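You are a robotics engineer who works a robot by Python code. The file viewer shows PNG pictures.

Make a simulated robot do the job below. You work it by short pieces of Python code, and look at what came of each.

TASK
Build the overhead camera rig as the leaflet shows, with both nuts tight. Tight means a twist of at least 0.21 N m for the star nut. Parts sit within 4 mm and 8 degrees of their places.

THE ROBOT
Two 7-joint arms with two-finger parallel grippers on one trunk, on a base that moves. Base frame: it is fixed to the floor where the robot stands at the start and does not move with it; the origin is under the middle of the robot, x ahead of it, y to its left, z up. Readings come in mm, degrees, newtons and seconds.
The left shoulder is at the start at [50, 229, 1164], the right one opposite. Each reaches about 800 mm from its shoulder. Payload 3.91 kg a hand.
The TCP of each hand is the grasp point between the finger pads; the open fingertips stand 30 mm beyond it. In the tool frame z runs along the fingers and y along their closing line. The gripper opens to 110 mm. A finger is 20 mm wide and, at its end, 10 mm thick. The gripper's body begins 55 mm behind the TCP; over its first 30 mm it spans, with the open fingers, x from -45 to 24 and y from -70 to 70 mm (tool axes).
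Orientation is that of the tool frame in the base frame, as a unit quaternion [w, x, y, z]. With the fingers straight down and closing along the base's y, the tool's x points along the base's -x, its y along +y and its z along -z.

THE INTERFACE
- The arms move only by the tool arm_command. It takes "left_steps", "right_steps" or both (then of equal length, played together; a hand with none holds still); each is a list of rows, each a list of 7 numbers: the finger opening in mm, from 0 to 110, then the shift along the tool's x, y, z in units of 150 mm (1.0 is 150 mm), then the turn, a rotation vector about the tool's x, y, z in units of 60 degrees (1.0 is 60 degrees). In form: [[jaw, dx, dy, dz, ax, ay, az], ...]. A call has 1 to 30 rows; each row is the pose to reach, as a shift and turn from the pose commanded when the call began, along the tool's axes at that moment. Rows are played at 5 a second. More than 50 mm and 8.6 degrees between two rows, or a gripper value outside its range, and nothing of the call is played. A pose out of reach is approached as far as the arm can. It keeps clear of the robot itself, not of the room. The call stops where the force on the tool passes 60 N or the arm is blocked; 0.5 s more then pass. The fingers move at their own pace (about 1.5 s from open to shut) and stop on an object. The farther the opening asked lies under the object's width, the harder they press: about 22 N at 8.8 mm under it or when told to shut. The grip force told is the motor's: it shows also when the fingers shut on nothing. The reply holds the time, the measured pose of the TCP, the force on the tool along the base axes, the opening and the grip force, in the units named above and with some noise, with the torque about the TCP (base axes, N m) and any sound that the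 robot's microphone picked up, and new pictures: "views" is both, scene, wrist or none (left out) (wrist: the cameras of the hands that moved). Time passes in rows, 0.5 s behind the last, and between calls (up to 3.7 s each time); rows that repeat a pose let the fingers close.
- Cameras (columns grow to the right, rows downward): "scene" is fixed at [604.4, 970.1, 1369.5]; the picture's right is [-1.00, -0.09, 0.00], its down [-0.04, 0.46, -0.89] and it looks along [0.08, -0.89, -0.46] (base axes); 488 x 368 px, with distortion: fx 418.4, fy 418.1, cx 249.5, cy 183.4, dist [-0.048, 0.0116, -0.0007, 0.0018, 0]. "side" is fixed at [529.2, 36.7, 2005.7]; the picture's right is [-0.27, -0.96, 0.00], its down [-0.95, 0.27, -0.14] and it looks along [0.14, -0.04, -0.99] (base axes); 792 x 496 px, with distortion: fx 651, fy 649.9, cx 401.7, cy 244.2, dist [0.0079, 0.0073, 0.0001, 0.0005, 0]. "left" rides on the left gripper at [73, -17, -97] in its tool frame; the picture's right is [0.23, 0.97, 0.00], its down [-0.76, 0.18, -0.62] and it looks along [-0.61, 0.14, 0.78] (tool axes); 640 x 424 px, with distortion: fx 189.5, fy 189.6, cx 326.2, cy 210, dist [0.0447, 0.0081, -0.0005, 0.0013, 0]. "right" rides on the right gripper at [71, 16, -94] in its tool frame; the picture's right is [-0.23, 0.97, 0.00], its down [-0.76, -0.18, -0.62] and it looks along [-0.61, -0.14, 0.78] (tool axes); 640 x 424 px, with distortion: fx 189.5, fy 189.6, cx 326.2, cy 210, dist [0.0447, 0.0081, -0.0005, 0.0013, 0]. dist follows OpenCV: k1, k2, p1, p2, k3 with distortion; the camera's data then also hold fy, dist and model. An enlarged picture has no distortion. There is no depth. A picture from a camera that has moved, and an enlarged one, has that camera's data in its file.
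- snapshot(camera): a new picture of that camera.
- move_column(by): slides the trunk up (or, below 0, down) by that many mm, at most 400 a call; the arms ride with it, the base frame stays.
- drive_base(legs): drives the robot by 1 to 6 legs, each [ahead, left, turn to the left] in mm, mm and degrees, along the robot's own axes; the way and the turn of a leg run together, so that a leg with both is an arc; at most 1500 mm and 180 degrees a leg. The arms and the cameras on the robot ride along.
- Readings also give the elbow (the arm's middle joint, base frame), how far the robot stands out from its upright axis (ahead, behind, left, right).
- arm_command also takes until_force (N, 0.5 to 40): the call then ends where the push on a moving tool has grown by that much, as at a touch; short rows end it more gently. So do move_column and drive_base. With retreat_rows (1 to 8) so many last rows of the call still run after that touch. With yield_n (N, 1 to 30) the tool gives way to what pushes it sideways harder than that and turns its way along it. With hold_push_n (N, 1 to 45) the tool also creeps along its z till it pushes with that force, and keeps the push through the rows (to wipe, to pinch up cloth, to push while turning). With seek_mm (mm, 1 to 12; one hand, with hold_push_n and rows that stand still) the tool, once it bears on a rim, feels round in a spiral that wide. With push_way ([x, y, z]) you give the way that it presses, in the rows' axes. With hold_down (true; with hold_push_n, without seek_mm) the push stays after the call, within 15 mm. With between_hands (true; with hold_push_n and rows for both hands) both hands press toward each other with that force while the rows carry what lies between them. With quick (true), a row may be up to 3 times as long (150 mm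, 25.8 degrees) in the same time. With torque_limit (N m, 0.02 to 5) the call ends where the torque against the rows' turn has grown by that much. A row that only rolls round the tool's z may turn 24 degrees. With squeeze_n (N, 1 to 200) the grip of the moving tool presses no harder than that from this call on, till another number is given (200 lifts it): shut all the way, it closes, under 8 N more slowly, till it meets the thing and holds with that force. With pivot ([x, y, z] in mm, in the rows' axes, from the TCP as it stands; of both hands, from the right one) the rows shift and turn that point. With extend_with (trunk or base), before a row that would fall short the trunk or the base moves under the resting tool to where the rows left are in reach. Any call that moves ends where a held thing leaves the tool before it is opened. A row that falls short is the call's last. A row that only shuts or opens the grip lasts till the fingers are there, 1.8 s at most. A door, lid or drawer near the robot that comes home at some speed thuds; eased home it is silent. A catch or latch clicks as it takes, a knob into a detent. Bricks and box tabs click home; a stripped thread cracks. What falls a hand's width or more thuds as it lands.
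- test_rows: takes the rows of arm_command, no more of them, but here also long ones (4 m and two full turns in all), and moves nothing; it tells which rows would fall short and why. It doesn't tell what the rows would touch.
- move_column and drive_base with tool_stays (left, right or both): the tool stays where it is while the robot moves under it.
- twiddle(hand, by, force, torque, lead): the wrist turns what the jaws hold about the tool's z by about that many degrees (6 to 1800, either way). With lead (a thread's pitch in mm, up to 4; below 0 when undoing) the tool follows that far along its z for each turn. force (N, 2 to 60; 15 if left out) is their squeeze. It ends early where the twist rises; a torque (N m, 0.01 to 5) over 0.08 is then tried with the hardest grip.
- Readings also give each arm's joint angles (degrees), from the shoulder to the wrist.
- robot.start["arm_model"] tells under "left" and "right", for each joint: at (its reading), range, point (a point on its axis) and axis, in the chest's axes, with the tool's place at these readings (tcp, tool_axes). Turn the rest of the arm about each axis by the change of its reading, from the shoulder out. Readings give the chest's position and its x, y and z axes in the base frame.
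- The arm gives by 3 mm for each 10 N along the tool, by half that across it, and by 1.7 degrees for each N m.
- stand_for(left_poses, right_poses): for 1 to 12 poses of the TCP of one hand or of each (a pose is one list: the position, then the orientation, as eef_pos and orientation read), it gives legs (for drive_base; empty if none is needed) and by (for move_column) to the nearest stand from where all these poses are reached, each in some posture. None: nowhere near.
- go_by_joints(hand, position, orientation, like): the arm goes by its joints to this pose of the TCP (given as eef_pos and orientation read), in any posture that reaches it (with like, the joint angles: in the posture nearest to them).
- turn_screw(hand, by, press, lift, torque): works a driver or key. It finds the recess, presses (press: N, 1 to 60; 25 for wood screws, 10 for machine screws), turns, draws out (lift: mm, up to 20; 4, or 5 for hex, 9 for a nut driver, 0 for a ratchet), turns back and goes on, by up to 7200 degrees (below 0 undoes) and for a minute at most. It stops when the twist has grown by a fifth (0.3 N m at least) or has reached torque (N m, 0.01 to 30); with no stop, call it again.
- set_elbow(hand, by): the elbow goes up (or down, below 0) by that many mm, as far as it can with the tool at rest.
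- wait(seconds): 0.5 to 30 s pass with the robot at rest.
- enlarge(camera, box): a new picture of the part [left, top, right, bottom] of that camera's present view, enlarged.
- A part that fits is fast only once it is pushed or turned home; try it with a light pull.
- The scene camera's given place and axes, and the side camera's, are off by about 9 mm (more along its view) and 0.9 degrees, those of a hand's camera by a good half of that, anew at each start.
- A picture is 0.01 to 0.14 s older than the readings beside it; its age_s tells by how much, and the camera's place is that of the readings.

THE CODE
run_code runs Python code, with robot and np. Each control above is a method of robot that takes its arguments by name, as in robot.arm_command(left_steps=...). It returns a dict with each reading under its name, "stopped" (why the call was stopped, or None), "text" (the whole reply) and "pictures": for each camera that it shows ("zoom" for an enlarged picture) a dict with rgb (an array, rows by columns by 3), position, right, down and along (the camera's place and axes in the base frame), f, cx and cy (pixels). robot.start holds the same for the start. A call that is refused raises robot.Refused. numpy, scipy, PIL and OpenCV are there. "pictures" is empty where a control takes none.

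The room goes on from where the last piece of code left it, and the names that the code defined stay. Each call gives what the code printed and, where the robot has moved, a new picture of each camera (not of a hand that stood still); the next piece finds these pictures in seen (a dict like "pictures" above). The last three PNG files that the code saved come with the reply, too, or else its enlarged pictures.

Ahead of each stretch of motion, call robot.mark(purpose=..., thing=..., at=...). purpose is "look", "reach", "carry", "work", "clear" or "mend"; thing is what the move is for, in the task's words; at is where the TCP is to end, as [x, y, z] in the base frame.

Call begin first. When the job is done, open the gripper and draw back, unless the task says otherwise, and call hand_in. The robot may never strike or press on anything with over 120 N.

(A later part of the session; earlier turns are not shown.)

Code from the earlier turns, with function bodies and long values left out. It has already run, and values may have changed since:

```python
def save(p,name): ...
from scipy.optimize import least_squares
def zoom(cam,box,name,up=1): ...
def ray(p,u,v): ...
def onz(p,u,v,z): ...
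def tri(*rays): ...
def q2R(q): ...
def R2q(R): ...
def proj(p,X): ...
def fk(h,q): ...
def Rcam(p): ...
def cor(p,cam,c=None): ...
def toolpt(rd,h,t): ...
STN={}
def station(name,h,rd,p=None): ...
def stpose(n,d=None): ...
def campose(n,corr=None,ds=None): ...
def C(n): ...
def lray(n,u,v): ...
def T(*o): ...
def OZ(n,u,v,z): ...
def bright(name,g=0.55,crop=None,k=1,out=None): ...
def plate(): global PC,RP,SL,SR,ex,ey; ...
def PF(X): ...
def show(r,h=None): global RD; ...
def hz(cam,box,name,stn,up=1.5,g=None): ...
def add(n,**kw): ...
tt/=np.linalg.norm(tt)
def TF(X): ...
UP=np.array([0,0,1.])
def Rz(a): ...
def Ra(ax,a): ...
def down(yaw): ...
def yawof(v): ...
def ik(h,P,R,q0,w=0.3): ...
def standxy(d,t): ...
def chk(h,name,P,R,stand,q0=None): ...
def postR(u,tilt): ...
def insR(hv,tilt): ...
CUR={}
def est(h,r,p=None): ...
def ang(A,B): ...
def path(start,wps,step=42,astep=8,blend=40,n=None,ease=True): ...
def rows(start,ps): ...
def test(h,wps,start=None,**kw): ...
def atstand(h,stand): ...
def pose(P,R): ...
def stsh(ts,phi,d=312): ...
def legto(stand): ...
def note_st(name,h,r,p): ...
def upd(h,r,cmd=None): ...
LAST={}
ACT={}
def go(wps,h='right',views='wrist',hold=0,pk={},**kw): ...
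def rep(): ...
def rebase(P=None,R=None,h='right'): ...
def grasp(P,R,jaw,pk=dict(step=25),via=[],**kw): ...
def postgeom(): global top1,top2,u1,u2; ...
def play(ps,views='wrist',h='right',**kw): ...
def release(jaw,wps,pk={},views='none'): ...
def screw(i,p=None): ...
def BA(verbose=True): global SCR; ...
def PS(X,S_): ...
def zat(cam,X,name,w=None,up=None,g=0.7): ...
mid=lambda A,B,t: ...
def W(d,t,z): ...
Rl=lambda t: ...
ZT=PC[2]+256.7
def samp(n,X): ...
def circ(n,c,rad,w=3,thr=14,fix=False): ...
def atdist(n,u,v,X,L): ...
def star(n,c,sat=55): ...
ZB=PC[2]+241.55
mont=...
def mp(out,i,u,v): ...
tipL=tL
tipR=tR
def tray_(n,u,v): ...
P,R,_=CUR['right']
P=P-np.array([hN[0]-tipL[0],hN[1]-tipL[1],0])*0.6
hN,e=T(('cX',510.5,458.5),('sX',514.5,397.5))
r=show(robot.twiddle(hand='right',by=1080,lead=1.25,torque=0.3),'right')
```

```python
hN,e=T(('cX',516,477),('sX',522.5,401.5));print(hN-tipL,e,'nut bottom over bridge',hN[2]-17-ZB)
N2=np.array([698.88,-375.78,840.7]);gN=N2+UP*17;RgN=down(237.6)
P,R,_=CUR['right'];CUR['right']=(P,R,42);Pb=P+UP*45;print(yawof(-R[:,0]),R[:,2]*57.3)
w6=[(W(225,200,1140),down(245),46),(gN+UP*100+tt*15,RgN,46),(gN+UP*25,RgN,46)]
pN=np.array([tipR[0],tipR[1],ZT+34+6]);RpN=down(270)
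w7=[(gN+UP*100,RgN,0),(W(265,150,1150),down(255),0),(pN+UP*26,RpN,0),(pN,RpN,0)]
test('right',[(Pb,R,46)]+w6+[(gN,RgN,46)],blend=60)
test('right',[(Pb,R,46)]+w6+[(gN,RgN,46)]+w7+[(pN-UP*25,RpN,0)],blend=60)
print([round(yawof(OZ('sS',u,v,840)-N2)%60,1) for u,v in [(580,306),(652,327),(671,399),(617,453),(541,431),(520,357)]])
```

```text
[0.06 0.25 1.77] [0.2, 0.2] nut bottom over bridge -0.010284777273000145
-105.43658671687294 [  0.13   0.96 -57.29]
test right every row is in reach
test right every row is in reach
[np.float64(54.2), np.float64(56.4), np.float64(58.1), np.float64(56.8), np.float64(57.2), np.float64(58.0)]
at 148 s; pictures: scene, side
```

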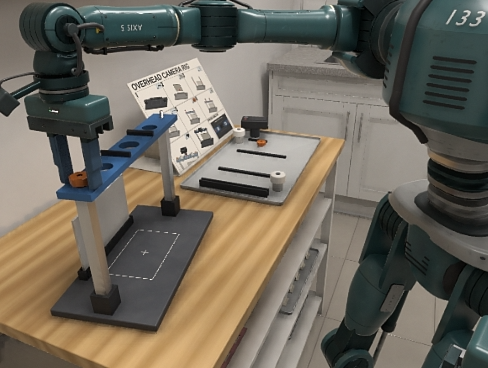

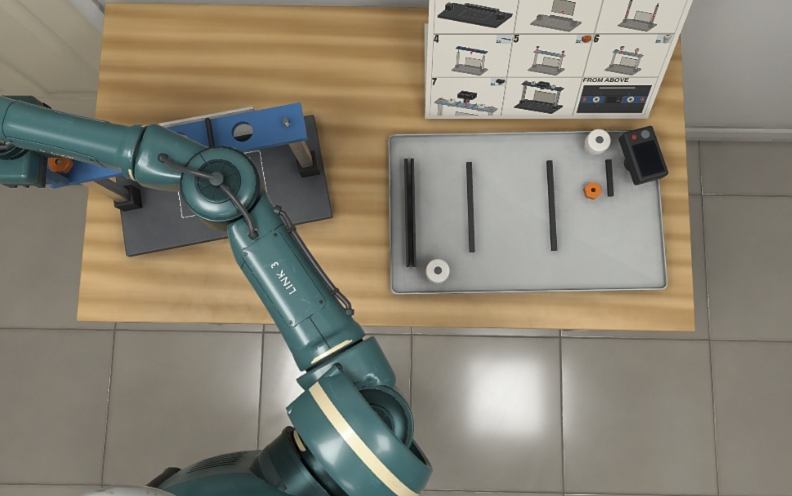

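```python
robot.mark(purpose='clear',thing='star nut',at=Pb.tolist())
r=go([(Pb,R,46)],views='none')
if r['stopped'] is None:
    rebase(*ACT['right']);RgN=down(237)
    w6=[(W(225,200,1145),down(245),46),(gN+UP*100+tt*15,RgN,46),(gN+UP*27,RgN,46)]
    robot.mark(purpose='reach',thing='second star nut',at=gN.tolist())
    r=go(w6,pk=dict(step=42,blend=70))
    zat('side',tipR,'sU');zat('scene',tipR,'cW');mont([('sU',tipR),('cW',tipR)],'m1')
    hz('right',[270,110,400,220],'rT',LAST['right']);zat('scene',N2+UP*25,'cY',w=70)
    P_,R_=stpose(LAST['right']);c=circ('rT',N2,4.33,w=3.5);print(c,R_.T@(c[0]-P_),R_[:,2]*57.3)
```

```text
2 rows; stopped: None
time_s: 148.6 | right_eef_pos: [909.0, 442.3, 1158.4] | right_orientation: [-0.006, 0.796, 0.605, 0.006] | right_ft_force: [-0.3, 0.1, -0.4] | right_wrist_torque: [0.01, 0.0, 0.0] | right_finger_gap: 46.3 | right_finger_force: 0.0 | right_joint angles: [96.5, 11.3, -84.7, 46.0, -89.7, 98.3, -13.8] | right_elbow: [747.2, 188.1, 1301.3] | right joints allow a turn about the tool's z of: [180.0, -150.0] | trunk travel left (down, up): [-484.0, 19.0] | robot x, y, heading: [307.6, 279.7, 25.7] | stands out: [698.0, 295.0, 602.0, 335.0] | chest position: [308.4, 279.7, 1264.6]
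  vs cmd [-1.2  0.8  0.3] 0.09
24 rows; stopped: None
time_s: 153.9 | right_eef_pos: [705.3, -374.0, 884.0] | right_orientation: [0.003, 0.878, 0.479, -0.002] | right_ft_force: [-0.4, 0.2, -0.4] | right_wrist_torque: [-0.01, -0.01, 0.0] | right_finger_gap: 46.3 | right_finger_force: 0.0 | right_joint angles: [111.3, 112.7, -138.7, 52.4, -78.4, 62.3, -91.2] | right_elbow: [495.5, -207.1, 1212.5] | right joints allow a turn about the tool's z of: [270.0, -80.0] | trunk travel left (down, up): [-484.0, 19.0] | robot x, y, heading: [307.7, 279.7, 25.7] | stands out: [348.0, 295.0, 602.0, 822.0] | chest position: [306.7, 279.0, 1262.9]
R27 read [ 705.3 -374.   884. ] cam [ 705.42 -375.88  885.77] fk [ 702.89 -375.22  883.95] dang 0.29
  vs cmd [6.48 0.84 0.19] 0.36
(array([ 698.04, -376.19,  840.7 ]), np.float64(4.25), '60/60') [-4.84 -5.6  44.19] [  0.01  -0.28 -57.3 ]
at 154 s; pictures: scene, right, side, m1.png, rT.png, cY.png
```

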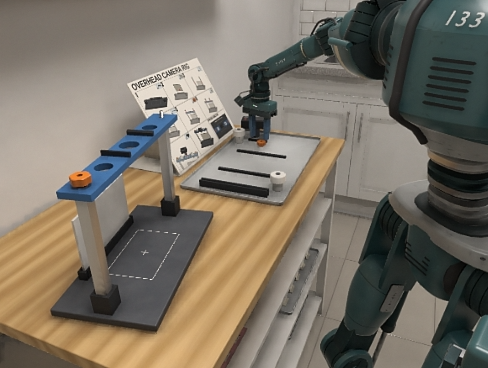

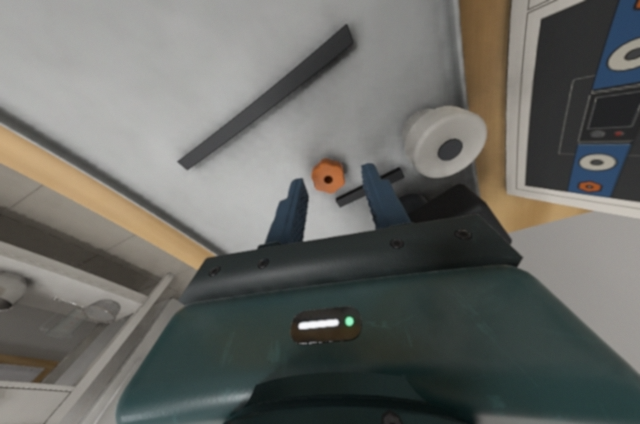

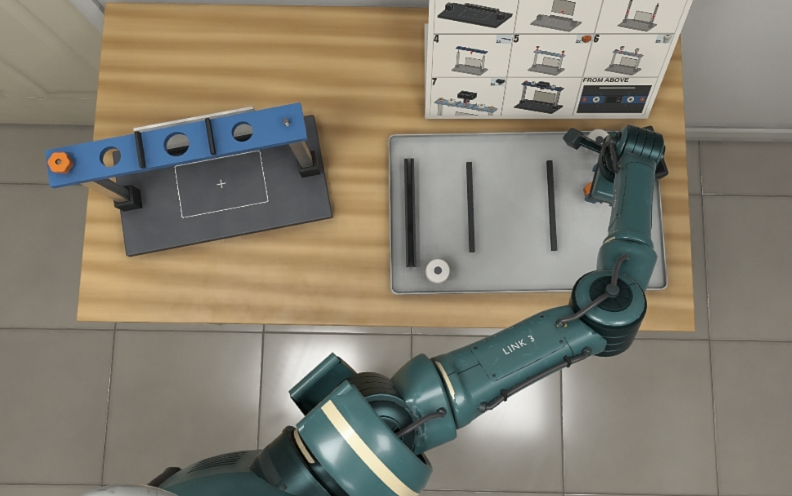

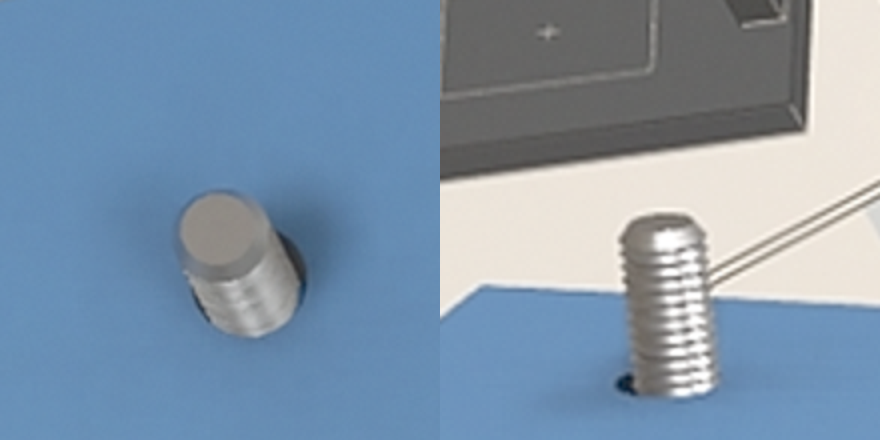

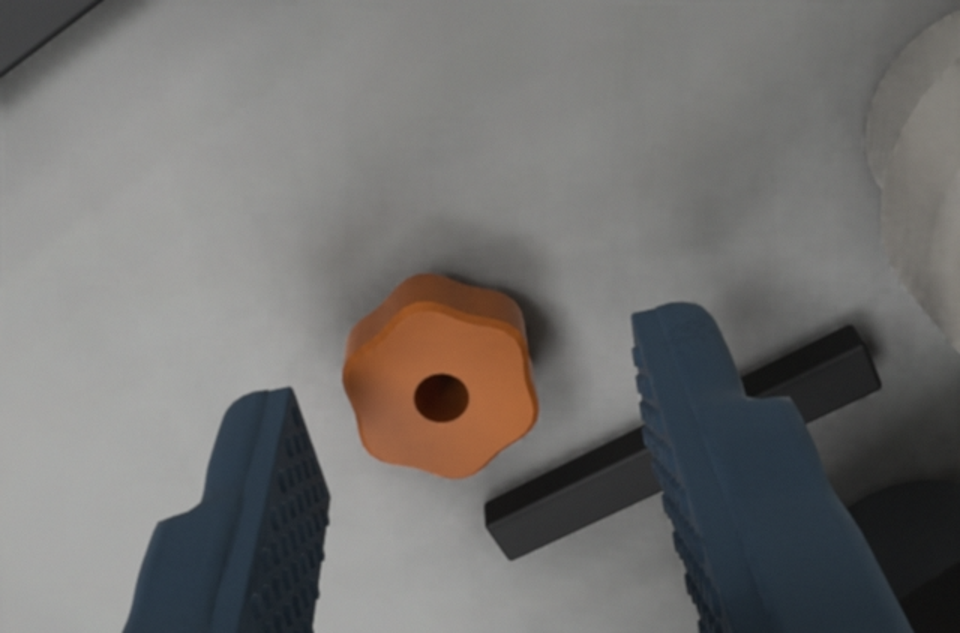

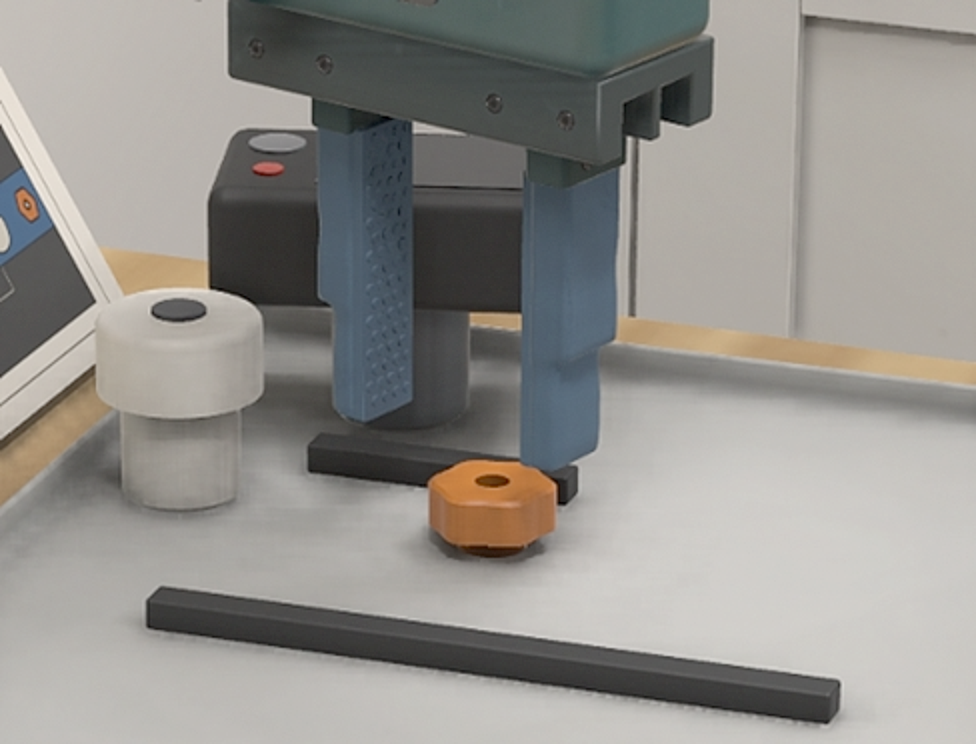

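```python
def fixstation(stn,world=[],tool=[]):
    def f(d):
        STN[stn]['d']=d;P,R=stpose(stn,d);r=[d/np.array([.002,.002,.002,.8,.8,.8])]
        for n,u,v,X in world: o,w=ray(C(n),u,v);r.append(np.cross(X-o,w)/0.25)
        for n,u,v,t in tool: o,w=ray(C(n),u,v);r.append(np.cross(P+R@t-o,w)/0.4)
        return np.concatenate(r)
    s=least_squares(f,np.zeros(6),x_scale=[.002]*3+[1]*3);STN[stn]['d']=s.x;print(stn,np.degrees(s.x[:3]),s.x[3:],'res',np.abs(s.fun[6:]).max());return stpose(stn)
P_,R_=fixstation('R27',[('rT',441,397.5,N2)],[('cY',u,v,screw(i)) for i,(u,v) in enumerate([(567,119.5),(494,103),(324,64),(256,48.5)])])
print(R_.T@(N2-P_))
tR,e2=T(mp('m1',0,220,229),mp('m1',1,662,220));print(tR-tipR,e2);tipR=tR
rebase(P_,R_);gN=N2+UP*17.5
robot.mark(purpose='reach',thing='second star nut',at=gN.tolist())
r=grasp(gN,RgN,44,via=[(gN+UP*16,RgN,44)],pk=dict(step=13,blend=5))
hz('right',[280,150,386,235],'rR',LAST['right']);P_,R_=stpose(LAST['right']);c=circ('rR',N2,4.33,w=3.5);off=R_.T@(c[0]-P_);print(c,off)
if r['stopped'] is None and 25.5<r['right_finger_gap']<28.5 and abs(off[0])<1.5:
    pN=np.array([tipR[0],tipR[1],ZT+34+7]);RpN=down(270)
    w7=[(gN+UP*100,RgN,0),(W(265,150,1152),down(255),0),(pN+UP*24,RpN,0),(pN,RpN,0)]
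    robot.mark(purpose='carry',thing='second star nut',at=(pN-UP*17).tolist())
    r=go(w7,pk=dict(blend=70,step=42))
    hz('right',[230,100,430,235],'rS',LAST['right']);zat('scene',tipR+UP*15,'cX');zat('side',tipR+UP*15,'sX')
```

```text
R27 [0.03 0.   0.02] [ 0.55  0.17 -0.22] res 0.6960096700080953
[-4.5  -5.48 43.97]
[-0.31  0.23  0.13] [0.3, 0.3]
5 rows; stopped: None
time_s: 155.8 | right_eef_pos: [696.3, -379.0, 858.9] | right_orientation: [-0.002, 0.88, 0.476, 0.0] | right_ft_force: [-0.1, 0.3, 0.2] | right_wrist_torque: [0.0, 0.0, 0.0] | right_finger_gap: 27.0 | right_finger_force: 22.2 | right_joint angles: [123.4, 114.9, -145.9, 47.4, -82.9, 62.8, -93.7] | right_elbow: [494.2, -204.3, 1185.6] | right joints allow a turn about the tool's z of: [260.0, -70.0] | trunk travel left (down, up): [-484.0, 19.0] | robot x, y, heading: [307.7, 279.7, 25.7] | stands out: [348.0, 295.0, 602.0, 821.0] | chest position: [309.0, 279.0, 1264.1]
R28 read [ 696.3 -379.   858.9] cam [ 696.75 -379.09  860.25] fk [ 697.65 -378.23  858.19] dang 0.16
  vs cmd [-2.35 -3.27  1.37] 0.28
(array([ 697.67, -376.9 ,  840.7 ]), np.float64(4.32), '60/60') [ 2.37 -0.17 18.88]
at 156 s; pictures: scene, right, side, rR.png
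```

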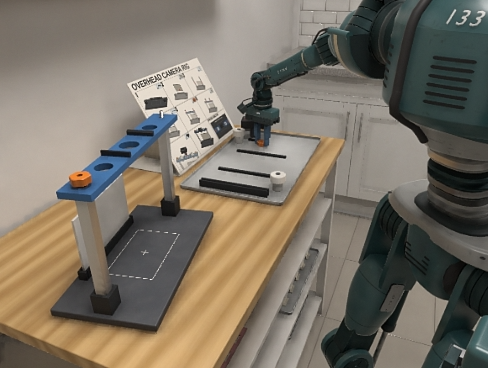

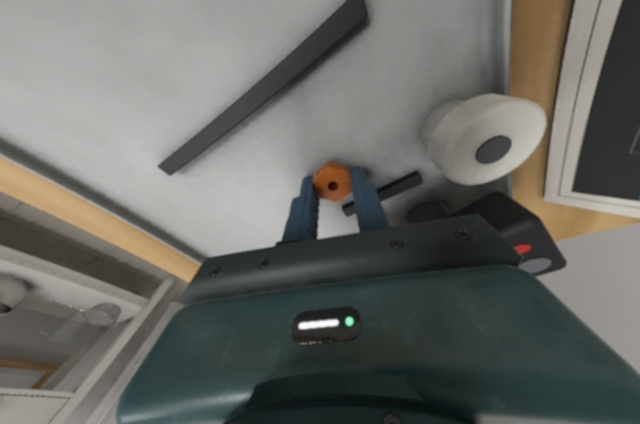

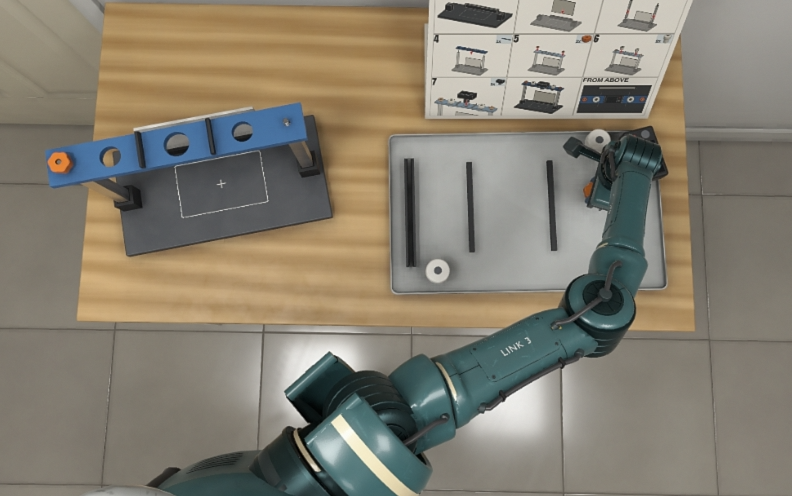

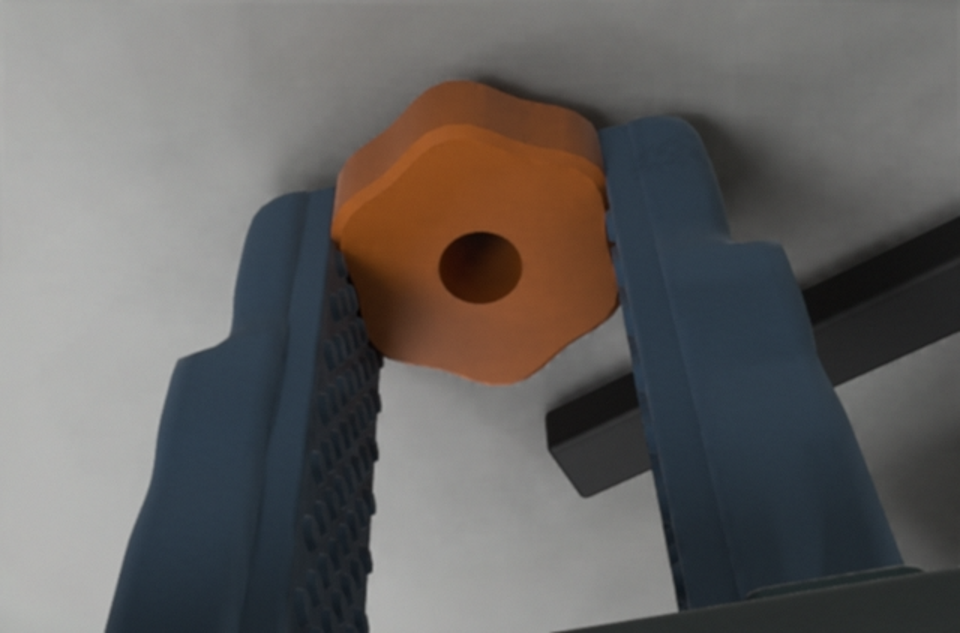

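```python
RpN=down(270);nutT=np.array([2.6,-0.15,18.6]);pN=np.array([tipR[0],tipR[1],ZT+17+7])-RpN@nutT
rebase(CUR['right'][0]+np.array([-1.0,-1.5,0.5]))
w7=[(gN+UP*100,RgN,0),(W(265,150,1155),down(255),0),(pN+UP*24,RpN,0),(pN,RpN,0)]
robot.mark(purpose='carry',thing='second star nut',at=(pN-UP*17).tolist())
r=go(w7,pk=dict(blend=70,step=42))
hz('right',[230,100,430,235],'rS',LAST['right']);zat('scene',tipR+UP*15,'cX');zat('side',tipR+UP*15,'sX')
```

```text
18 rows; stopped: None
time_s: 159.9 | right_eef_pos: [882.6, 108.3, 1137.8] | right_orientation: [-0.001, 0.707, 0.707, 0.004] | right_ft_force: [-1.5, -0.2, -0.7] | right_wrist_torque: [-0.02, 0.02, 0.0] | right_finger_gap: 27.0 | right_finger_force: 22.2 | right_joint angles: [92.6, 71.0, -81.3, 97.1, -87.8, 100.5, -37.7] | right_elbow: [685.7, -113.7, 1268.5] | right joints allow a turn about the tool's z of: [210.0, -130.0] | trunk travel left (down, up): [-484.0, 19.0] | robot x, y, heading: [307.7, 279.7, 25.7] | stands out: [515.0, 295.0, 602.0, 577.0] | chest position: [307.9, 278.4, 1262.5]
R29 read [ 882.6  108.3 1137.8] cam [ 883.5  110.1 1141.3] fk [ 882.1   108.77 1138.77] dang 0.22
  vs cmd [-0.45 -1.37  2.4 ] 0.52
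at 160 s; pictures: scene, right, side, rS.png, cX.png, sX.png
```

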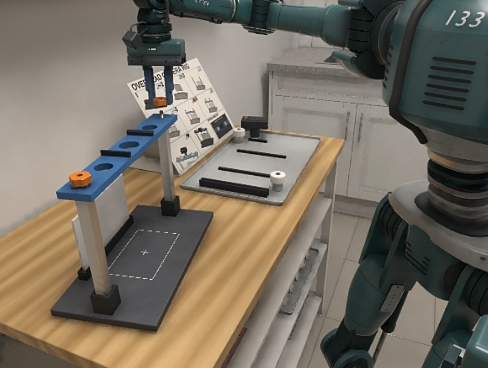

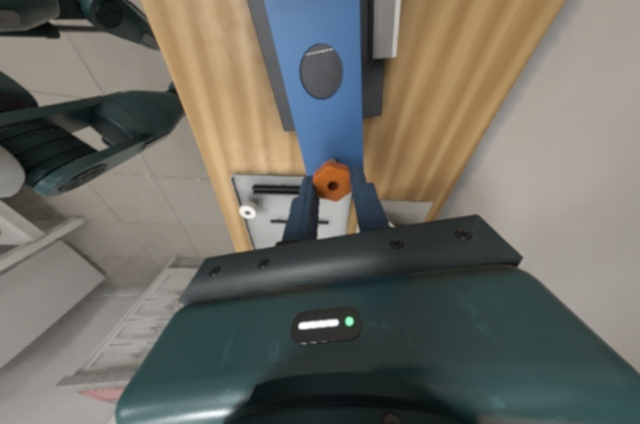

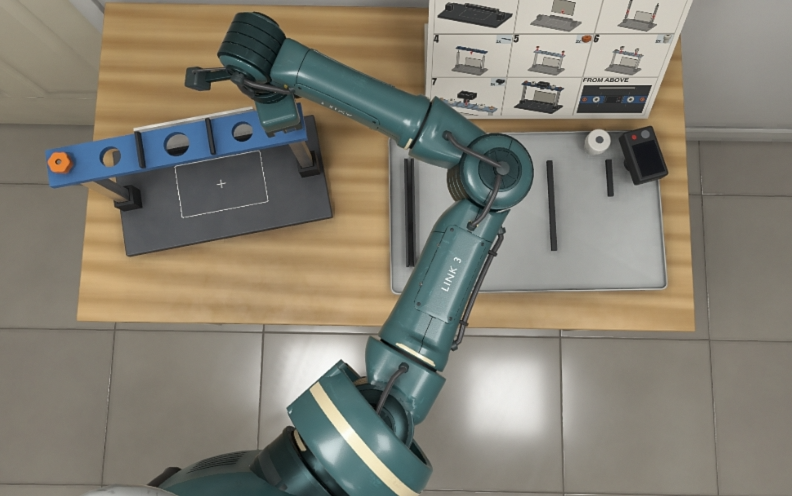

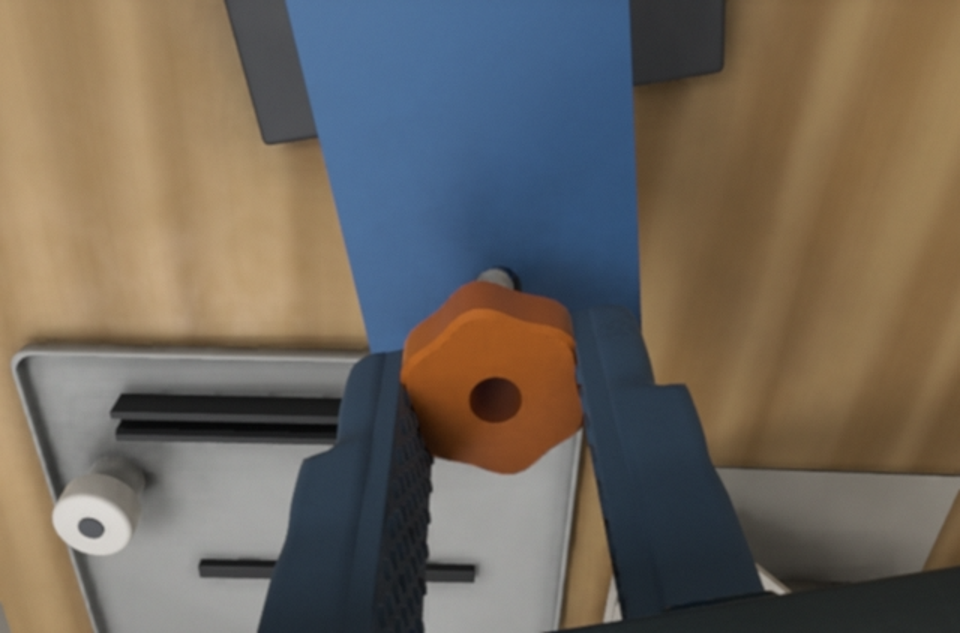

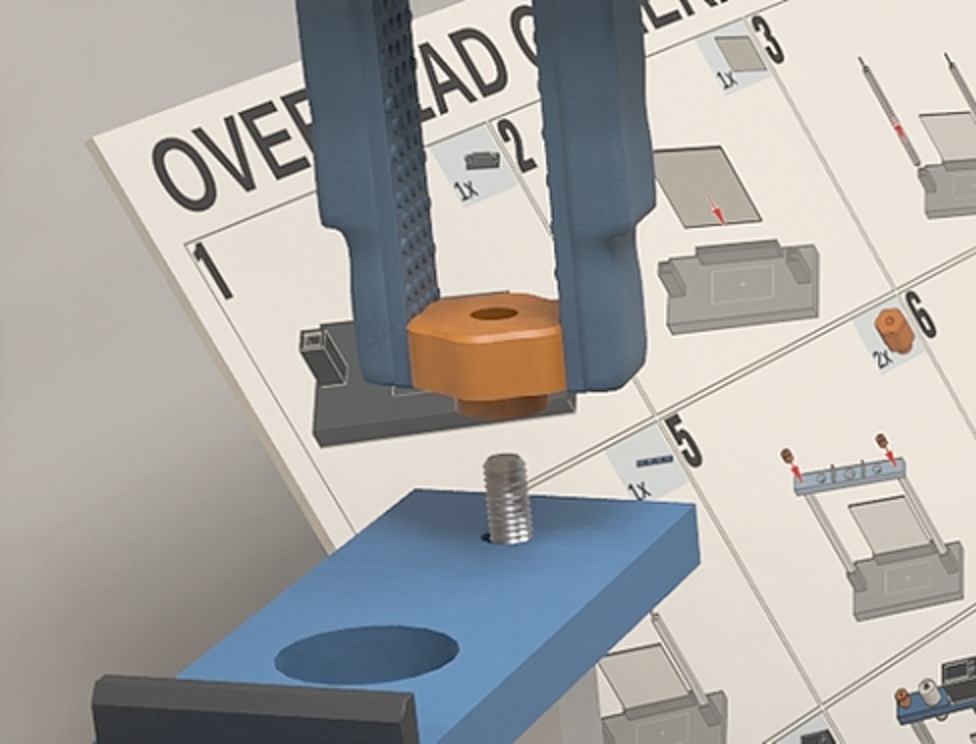

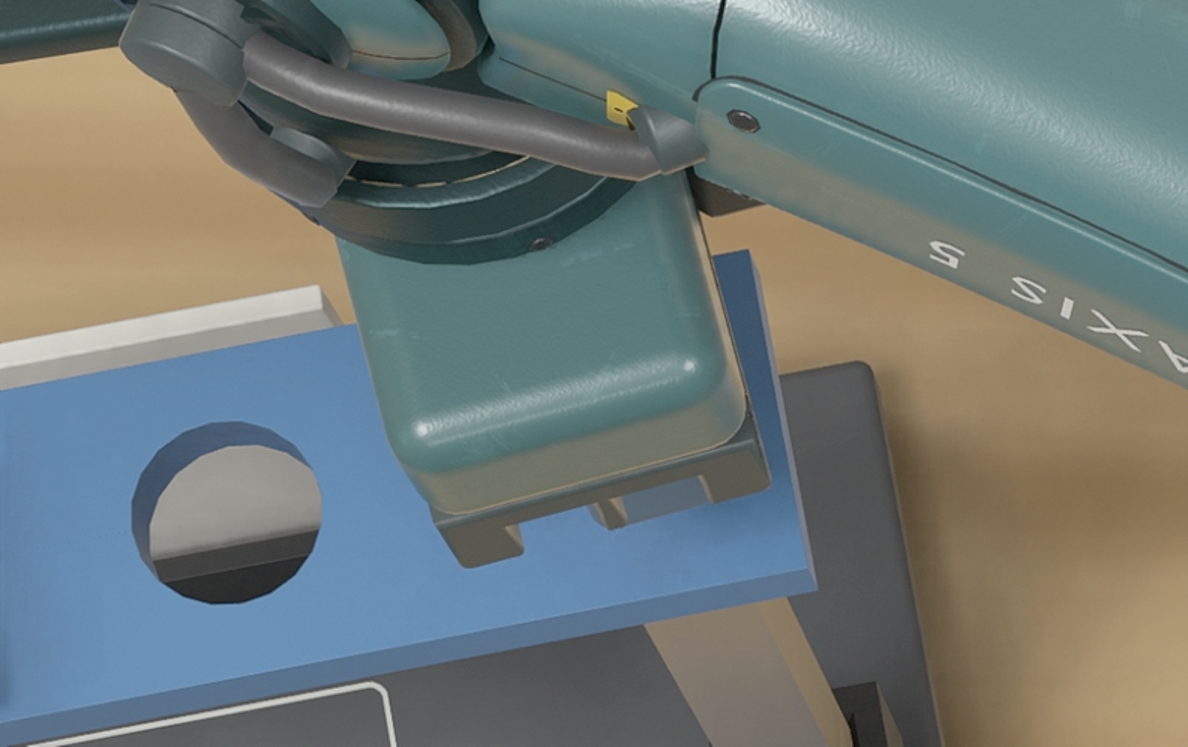

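```python
HR=circ('sX',PC-ey*98+UP*241.55,15.66,w=3);print(HR,PF(HR[0]));HR=HR[0]
hz('right',[230,30,430,205],'rU',LAST['right']);zat('scene',tipR+UP*60,'cZ',w=110)
def hc(n,X,rad,w=3.5):
    c=circ(n,X,rad,w=w);print(n,c);return (n,*proj(C(n),c[0])[0])
oH=hc('rU',HR,15.66)
P_,R_=stpose(LAST['right']);print(proj(C('cZ'),[P_+R_@screw(i) for i in range(4)]))
```

```text
(array([ 889.68,  179.97, 1079.4 ]), np.float64(15.65), '60/60') [  0.36 -98.34 241.55]
rU (array([ 889.95,  179.64, 1079.4 ]), np.float64(15.62), '60/60')
[[650.76 192.42]
 [561.51 190.51]
 [347.24 185.92]
 [259.29 184.03]]
at 160 s; pictures: rU.png, cZ.png
```

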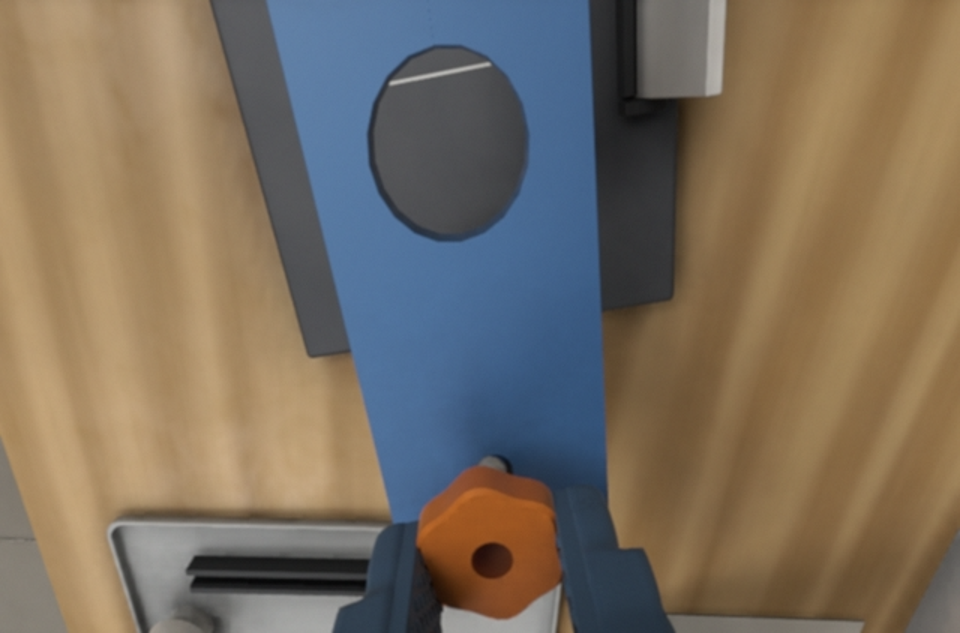

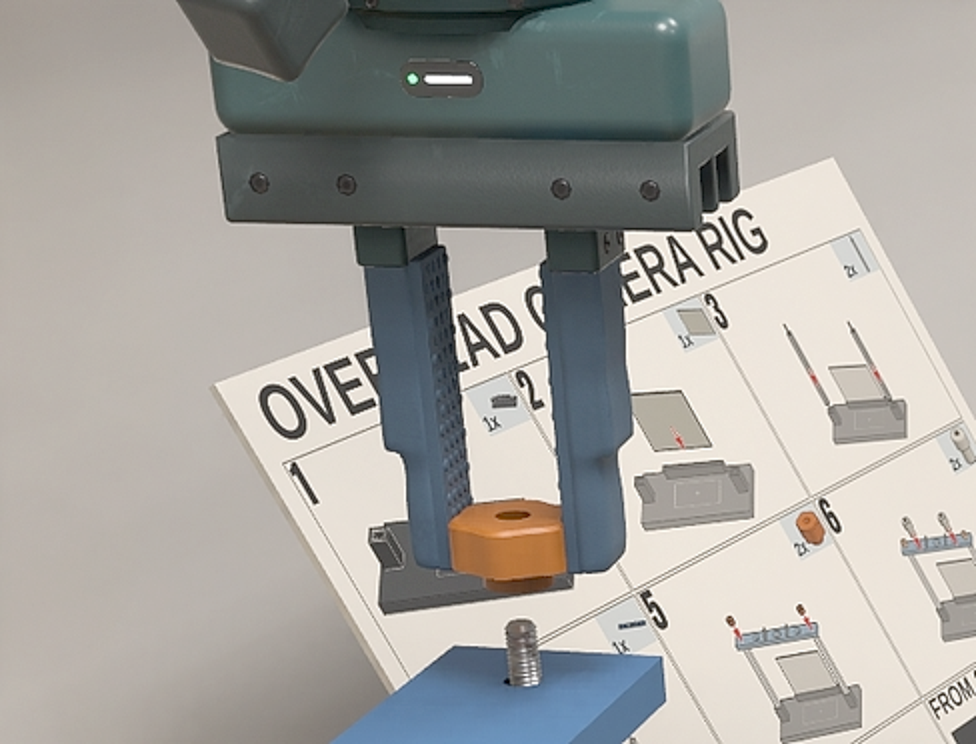

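```python
P_,R_=fixstation('R29',[oH+(HR,)],[('cZ',u,v,screw(i)) for i,(u,v) in enumerate([(650,190),(561,188.5),(346,184.5),(259,183)])])
hN,e=T(('cX',494.5,313.5),('rS',495.5,400));print(hN-tipR,e,'in tool',R_.T@(hN-P_),'tilt',R_[:,2]*57.3,'stud pred',proj(C('cX'),tipR))
```

```text
R29 [0.   0.05 0.02] [-0.09  0.32  0.42] res 0.39399850081849763
[-0.44 -0.81 26.56] [0.1, 0.1] in tool [ 2.7  -0.15 18.66] tilt [  0.27   0.41 -57.3 ] stud pred [[505.08 457.  ]]
at 160 s; pictures: none, as the robot has not moved
```

```python
P,R,_=CUR['right'];P=P+np.array([0.36,0.7,0])
robot.mark(purpose='carry',thing='second star nut',at=(P-UP*20).tolist())
r=play([(P-UP*z,R,0) for z in [3,6,8.5,10.5,12.5,15,17.5,19.5,21.5,23.5]],until_force=4)
hz('right',[230,30,430,205],'rU',LAST['right']);zat('scene',tipR+UP*50,'cZ',w=110);zat('scene',tipR+UP*15,'cX');oH=hc('rU',HR,15.66)
```

```text
10 rows; stopped: stopped in row 10 (right hand): the force on the tool changed by as much as was asked; the commanded pose now lies on the row's line, as far along as the tool got
time_s: 162.5 | right_eef_pos: [882.1, 108.5, 1119.9] | right_orientation: [-0.001, 0.707, 0.707, 0.003] | right_ft_force: [0.1, 0.6, -0.1] | right_wrist_torque: [-0.05, -0.02, 0.01] | right_finger_gap: 27.0 | right_finger_force: 22.1 | right_joint angles: [90.2, 71.5, -82.0, 97.8, -88.8, 97.8, -37.7] | right_elbow: [683.0, -115.0, 1264.4] | right joints allow a turn about the tool's z of: [210.0, -130.0] | trunk travel left (down, up): [-483.0, 20.0] | robot x, y, heading: [307.6, 279.8, 25.7] | stands out: [515.0, 295.0, 602.0, 577.0] | chest position: [307.9, 278.5, 1262.4] | stopped in row 10 (right hand): the force on the tool changed by as much as was asked; the commanded pose now lies on the row's line, as far along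 as the tool got
R30 read [ 882.1  108.5 1119.9] cam [ 882.88  109.53 1121.13] fk [ 881.6   108.84 1118.32] dang 0.24
rU (array([ 888.92,  179.31, 1079.4 ]), np.float64(15.69), '60/60')
at 162 s; pictures: scene, right, side, rU.png, cZ.png, cX.png
```

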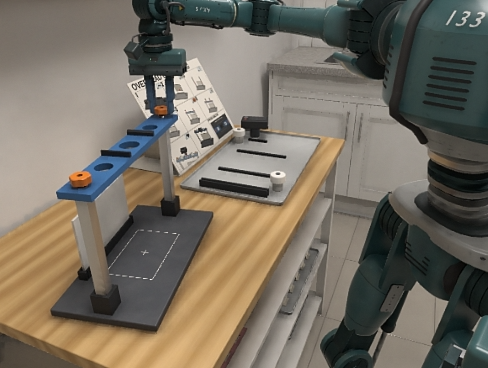

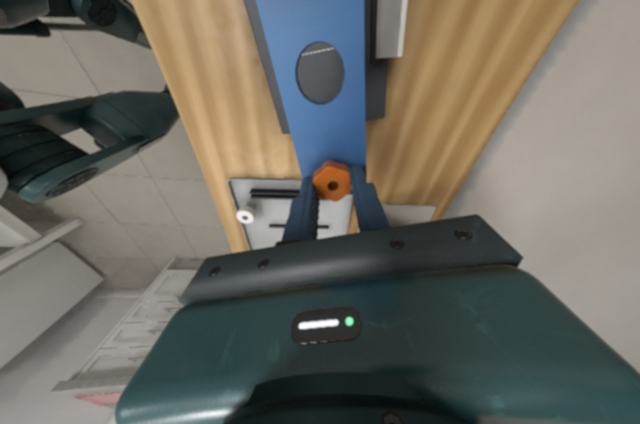

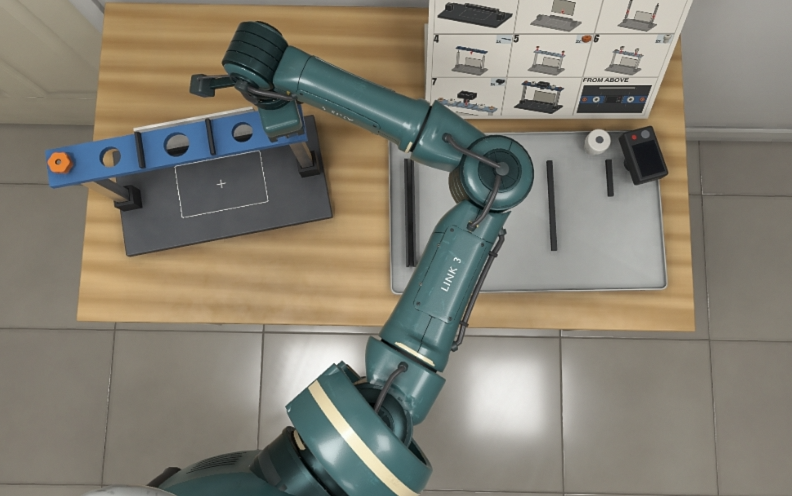

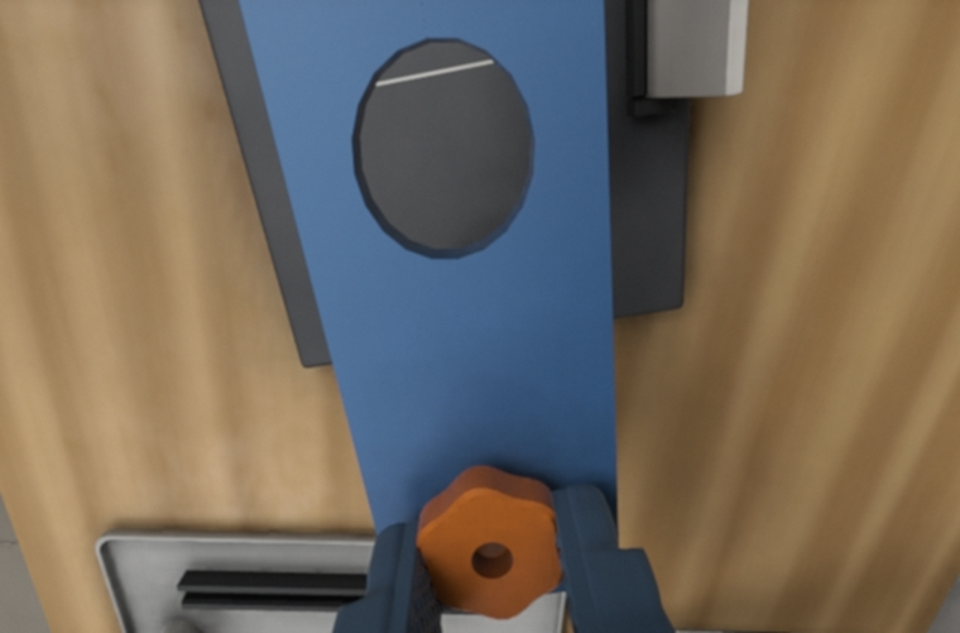

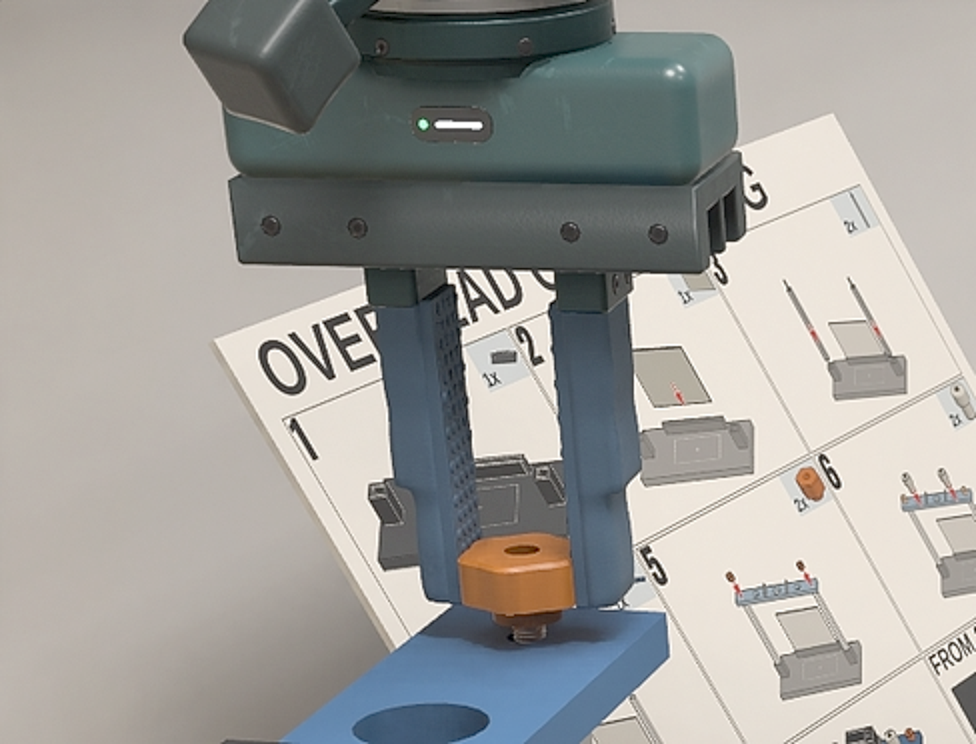

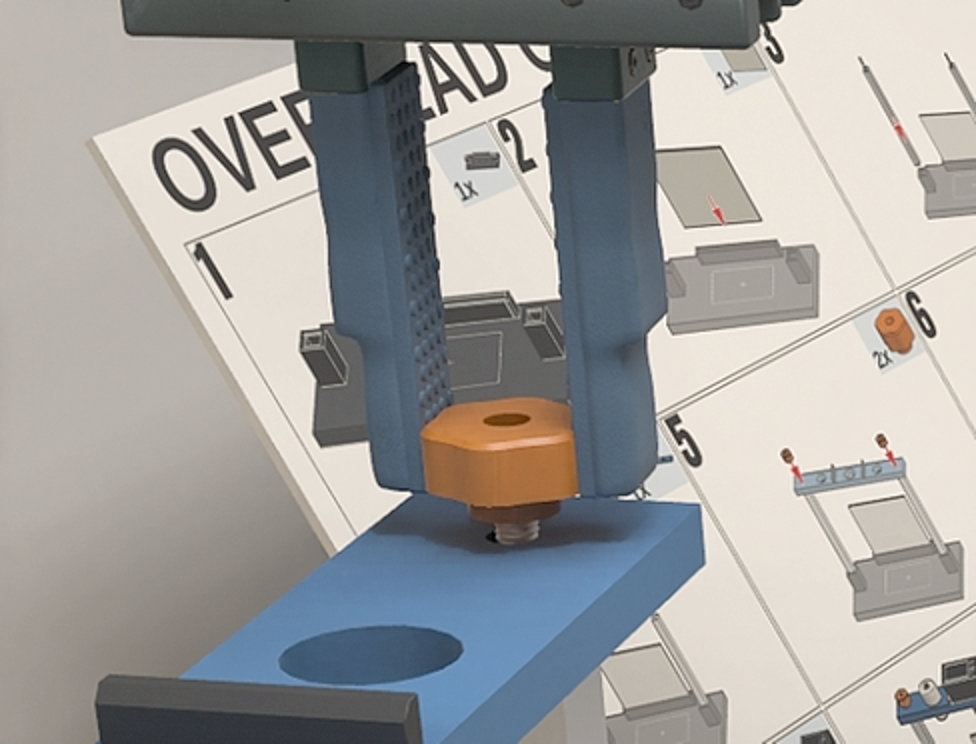

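```python
P,R,_=CUR['right'];Pn=P+R@[2.7,-0.15,18.66]+np.array([0.7,0.3,0]);Rn=down(yawof(-R[:,0]));Pt=Pn+UP*17.3
robot.mark(purpose='work',thing='second star nut',at=(Pt-UP*5).tolist())
r=play([(P,R,35),(Pt,Rn,35)])
hz('right',[280,150,386,235],'rR',LAST['right']);P_,R_=stpose(LAST['right']);c=circ('rR',tipR+UP*6.8,4.33,w=3.5);print(c,R_.T@(c[0]-P_),R_[:,2]*57.3);zat('scene',tipR+UP*15,'cX')
```

```text
2 rows; stopped: None
time_s: 163.5 | right_eef_pos: [883.3, 113.0, 1119.4] | right_orientation: [0.0, 0.708, 0.706, -0.004] | right_ft_force: [-0.4, 0.1, 0.0] | right_wrist_torque: [0.01, -0.01, -0.01] | right_finger_gap: 34.8 | right_finger_force: 0.0 | right_joint angles: [90.2, 70.4, -82.2, 97.0, -88.9, 98.3, -37.5] | right_elbow: [687.7, -110.1, 1268.4] | right joints allow a turn about the tool's z of: [210.0, -130.0] | trunk travel left (down, up): [-483.0, 20.0] | robot x, y, heading: [307.7, 279.8, 25.7] | stands out: [519.0, 295.0, 602.0, 575.0] | chest position: [308.1, 278.7, 1262.4]
R31 read [ 883.3  113.  1119.4] cam [ 885.12  112.28 1118.73] fk [ 883.17  112.82 1117.13] dang 0.26
  vs cmd [ 1.09  0.53 -0.1 ] 0.34
(array([ 884.14,  111.83, 1101.57]), np.float64(4.32), '60/60') [-0.73 -0.   17.5 ] [ -0.22  -0.24 -57.3 ]
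at 163 s; pictures: scene, right, side, rR.png, cX.png
```

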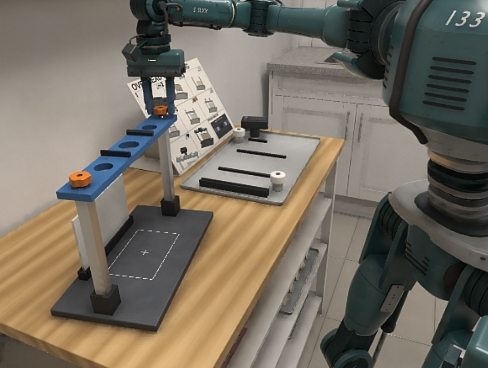

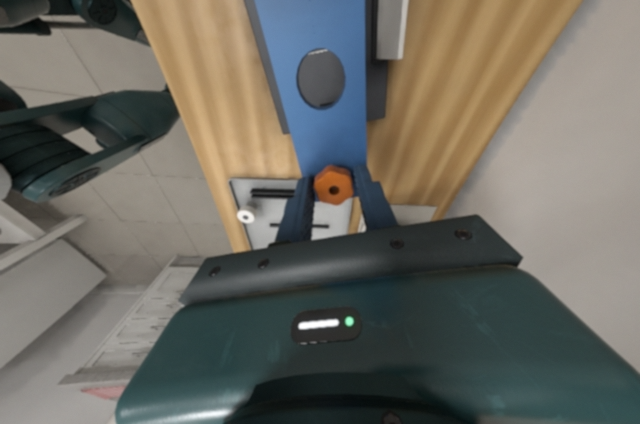

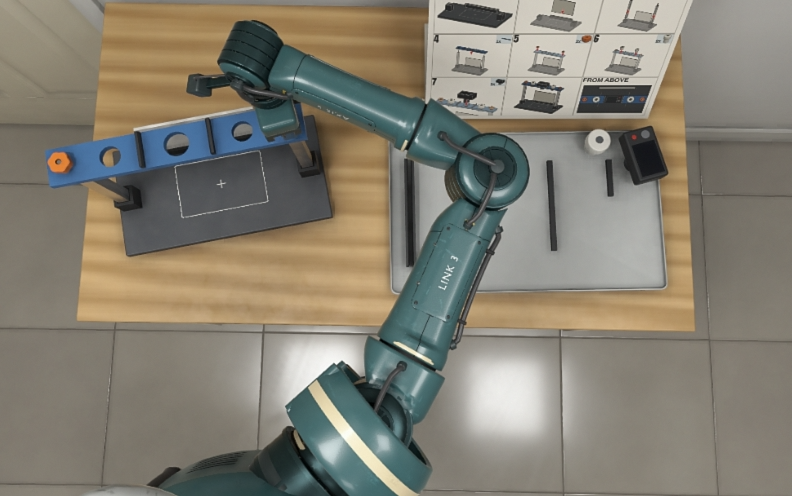

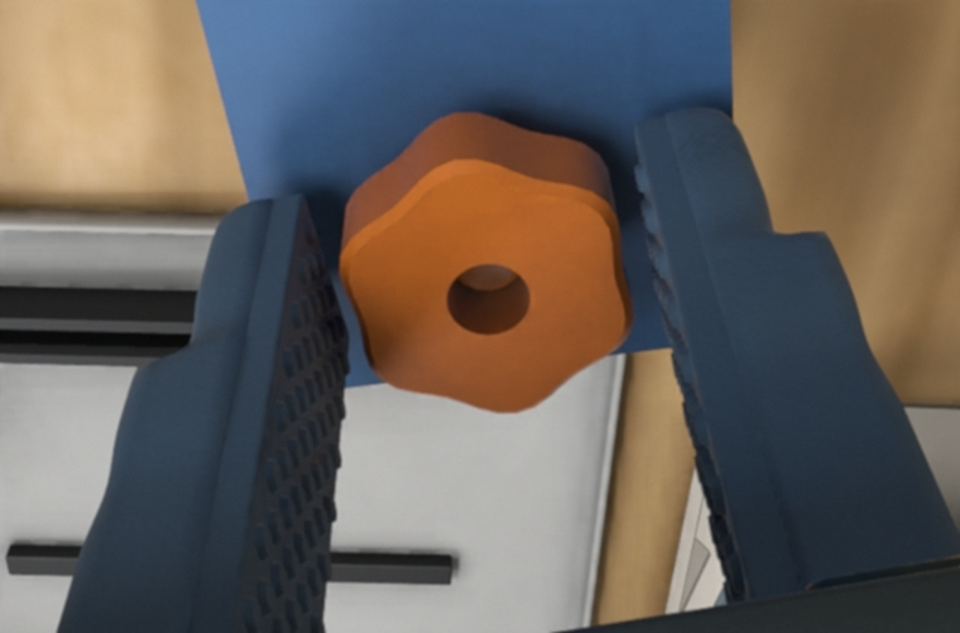

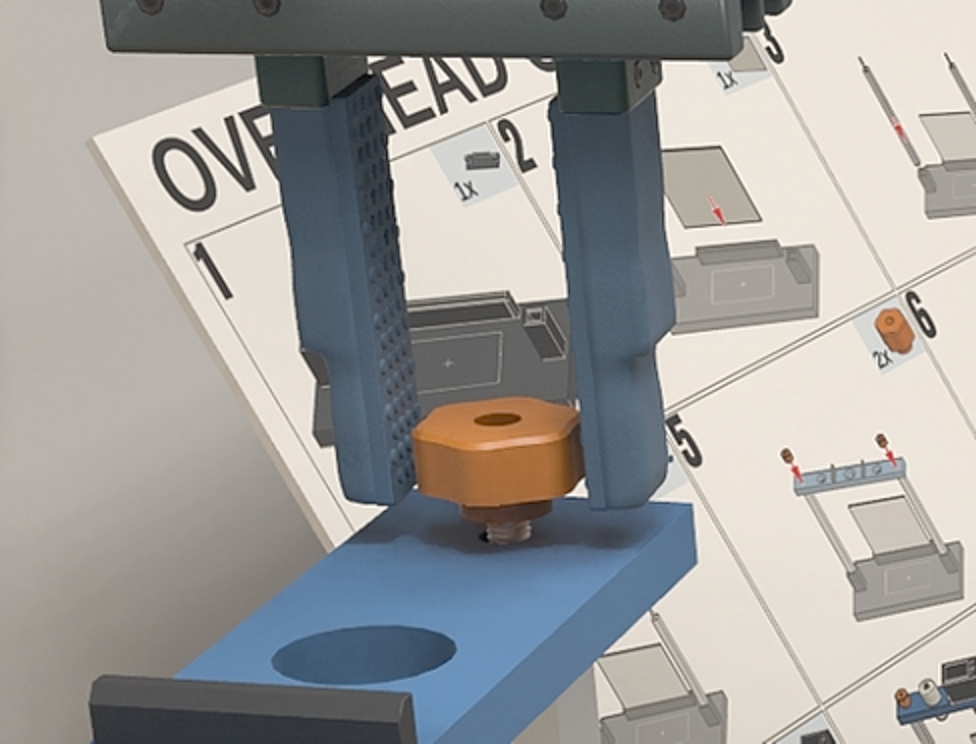

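```python
r=show(robot.twiddle(hand='right',by=1800,lead=1.25,torque=0.3),'right');upd('right',r);print(r['stopped'])
zat('scene',tipR+UP*15,'cX');zat('side',tipR+UP*15,'sX')
```

```text
time_s: 222.9 | right_eef_pos: [883.7, 114.6, 1111.4] | right_orientation: [0.0, 0.85, 0.527, -0.002] | right_ft_force: [0.9, -0.2, -0.3] | right_mean force: [-0.12, 0.02, 0.02] | right_wrist_torque: [-0.01, 0.0, 0.0] | right_finger_gap: 42.3 | right_finger_force: 0.2 | right_joint angles: [63.9, 66.0, -49.2, 97.1, -98.6, 107.9, -11.8] | right_elbow: [690.8, -99.5, 1212.7] | trunk travel left (down, up): [-484.0, 19.0] | robot x, y, heading: [307.7, 279.8, 25.7] | stands out: [542.0, 295.0, 602.0, 574.0] | chest position: [308.4, 278.4, 1263.9] | fingers rolled: 1454.0 | strokes: 11 | stopped: the twist at the wrist rose to the torque asked for
the twist at the wrist rose to the torque asked for
at 223 s; pictures: scene, right, side, cX.png, sX.png
```

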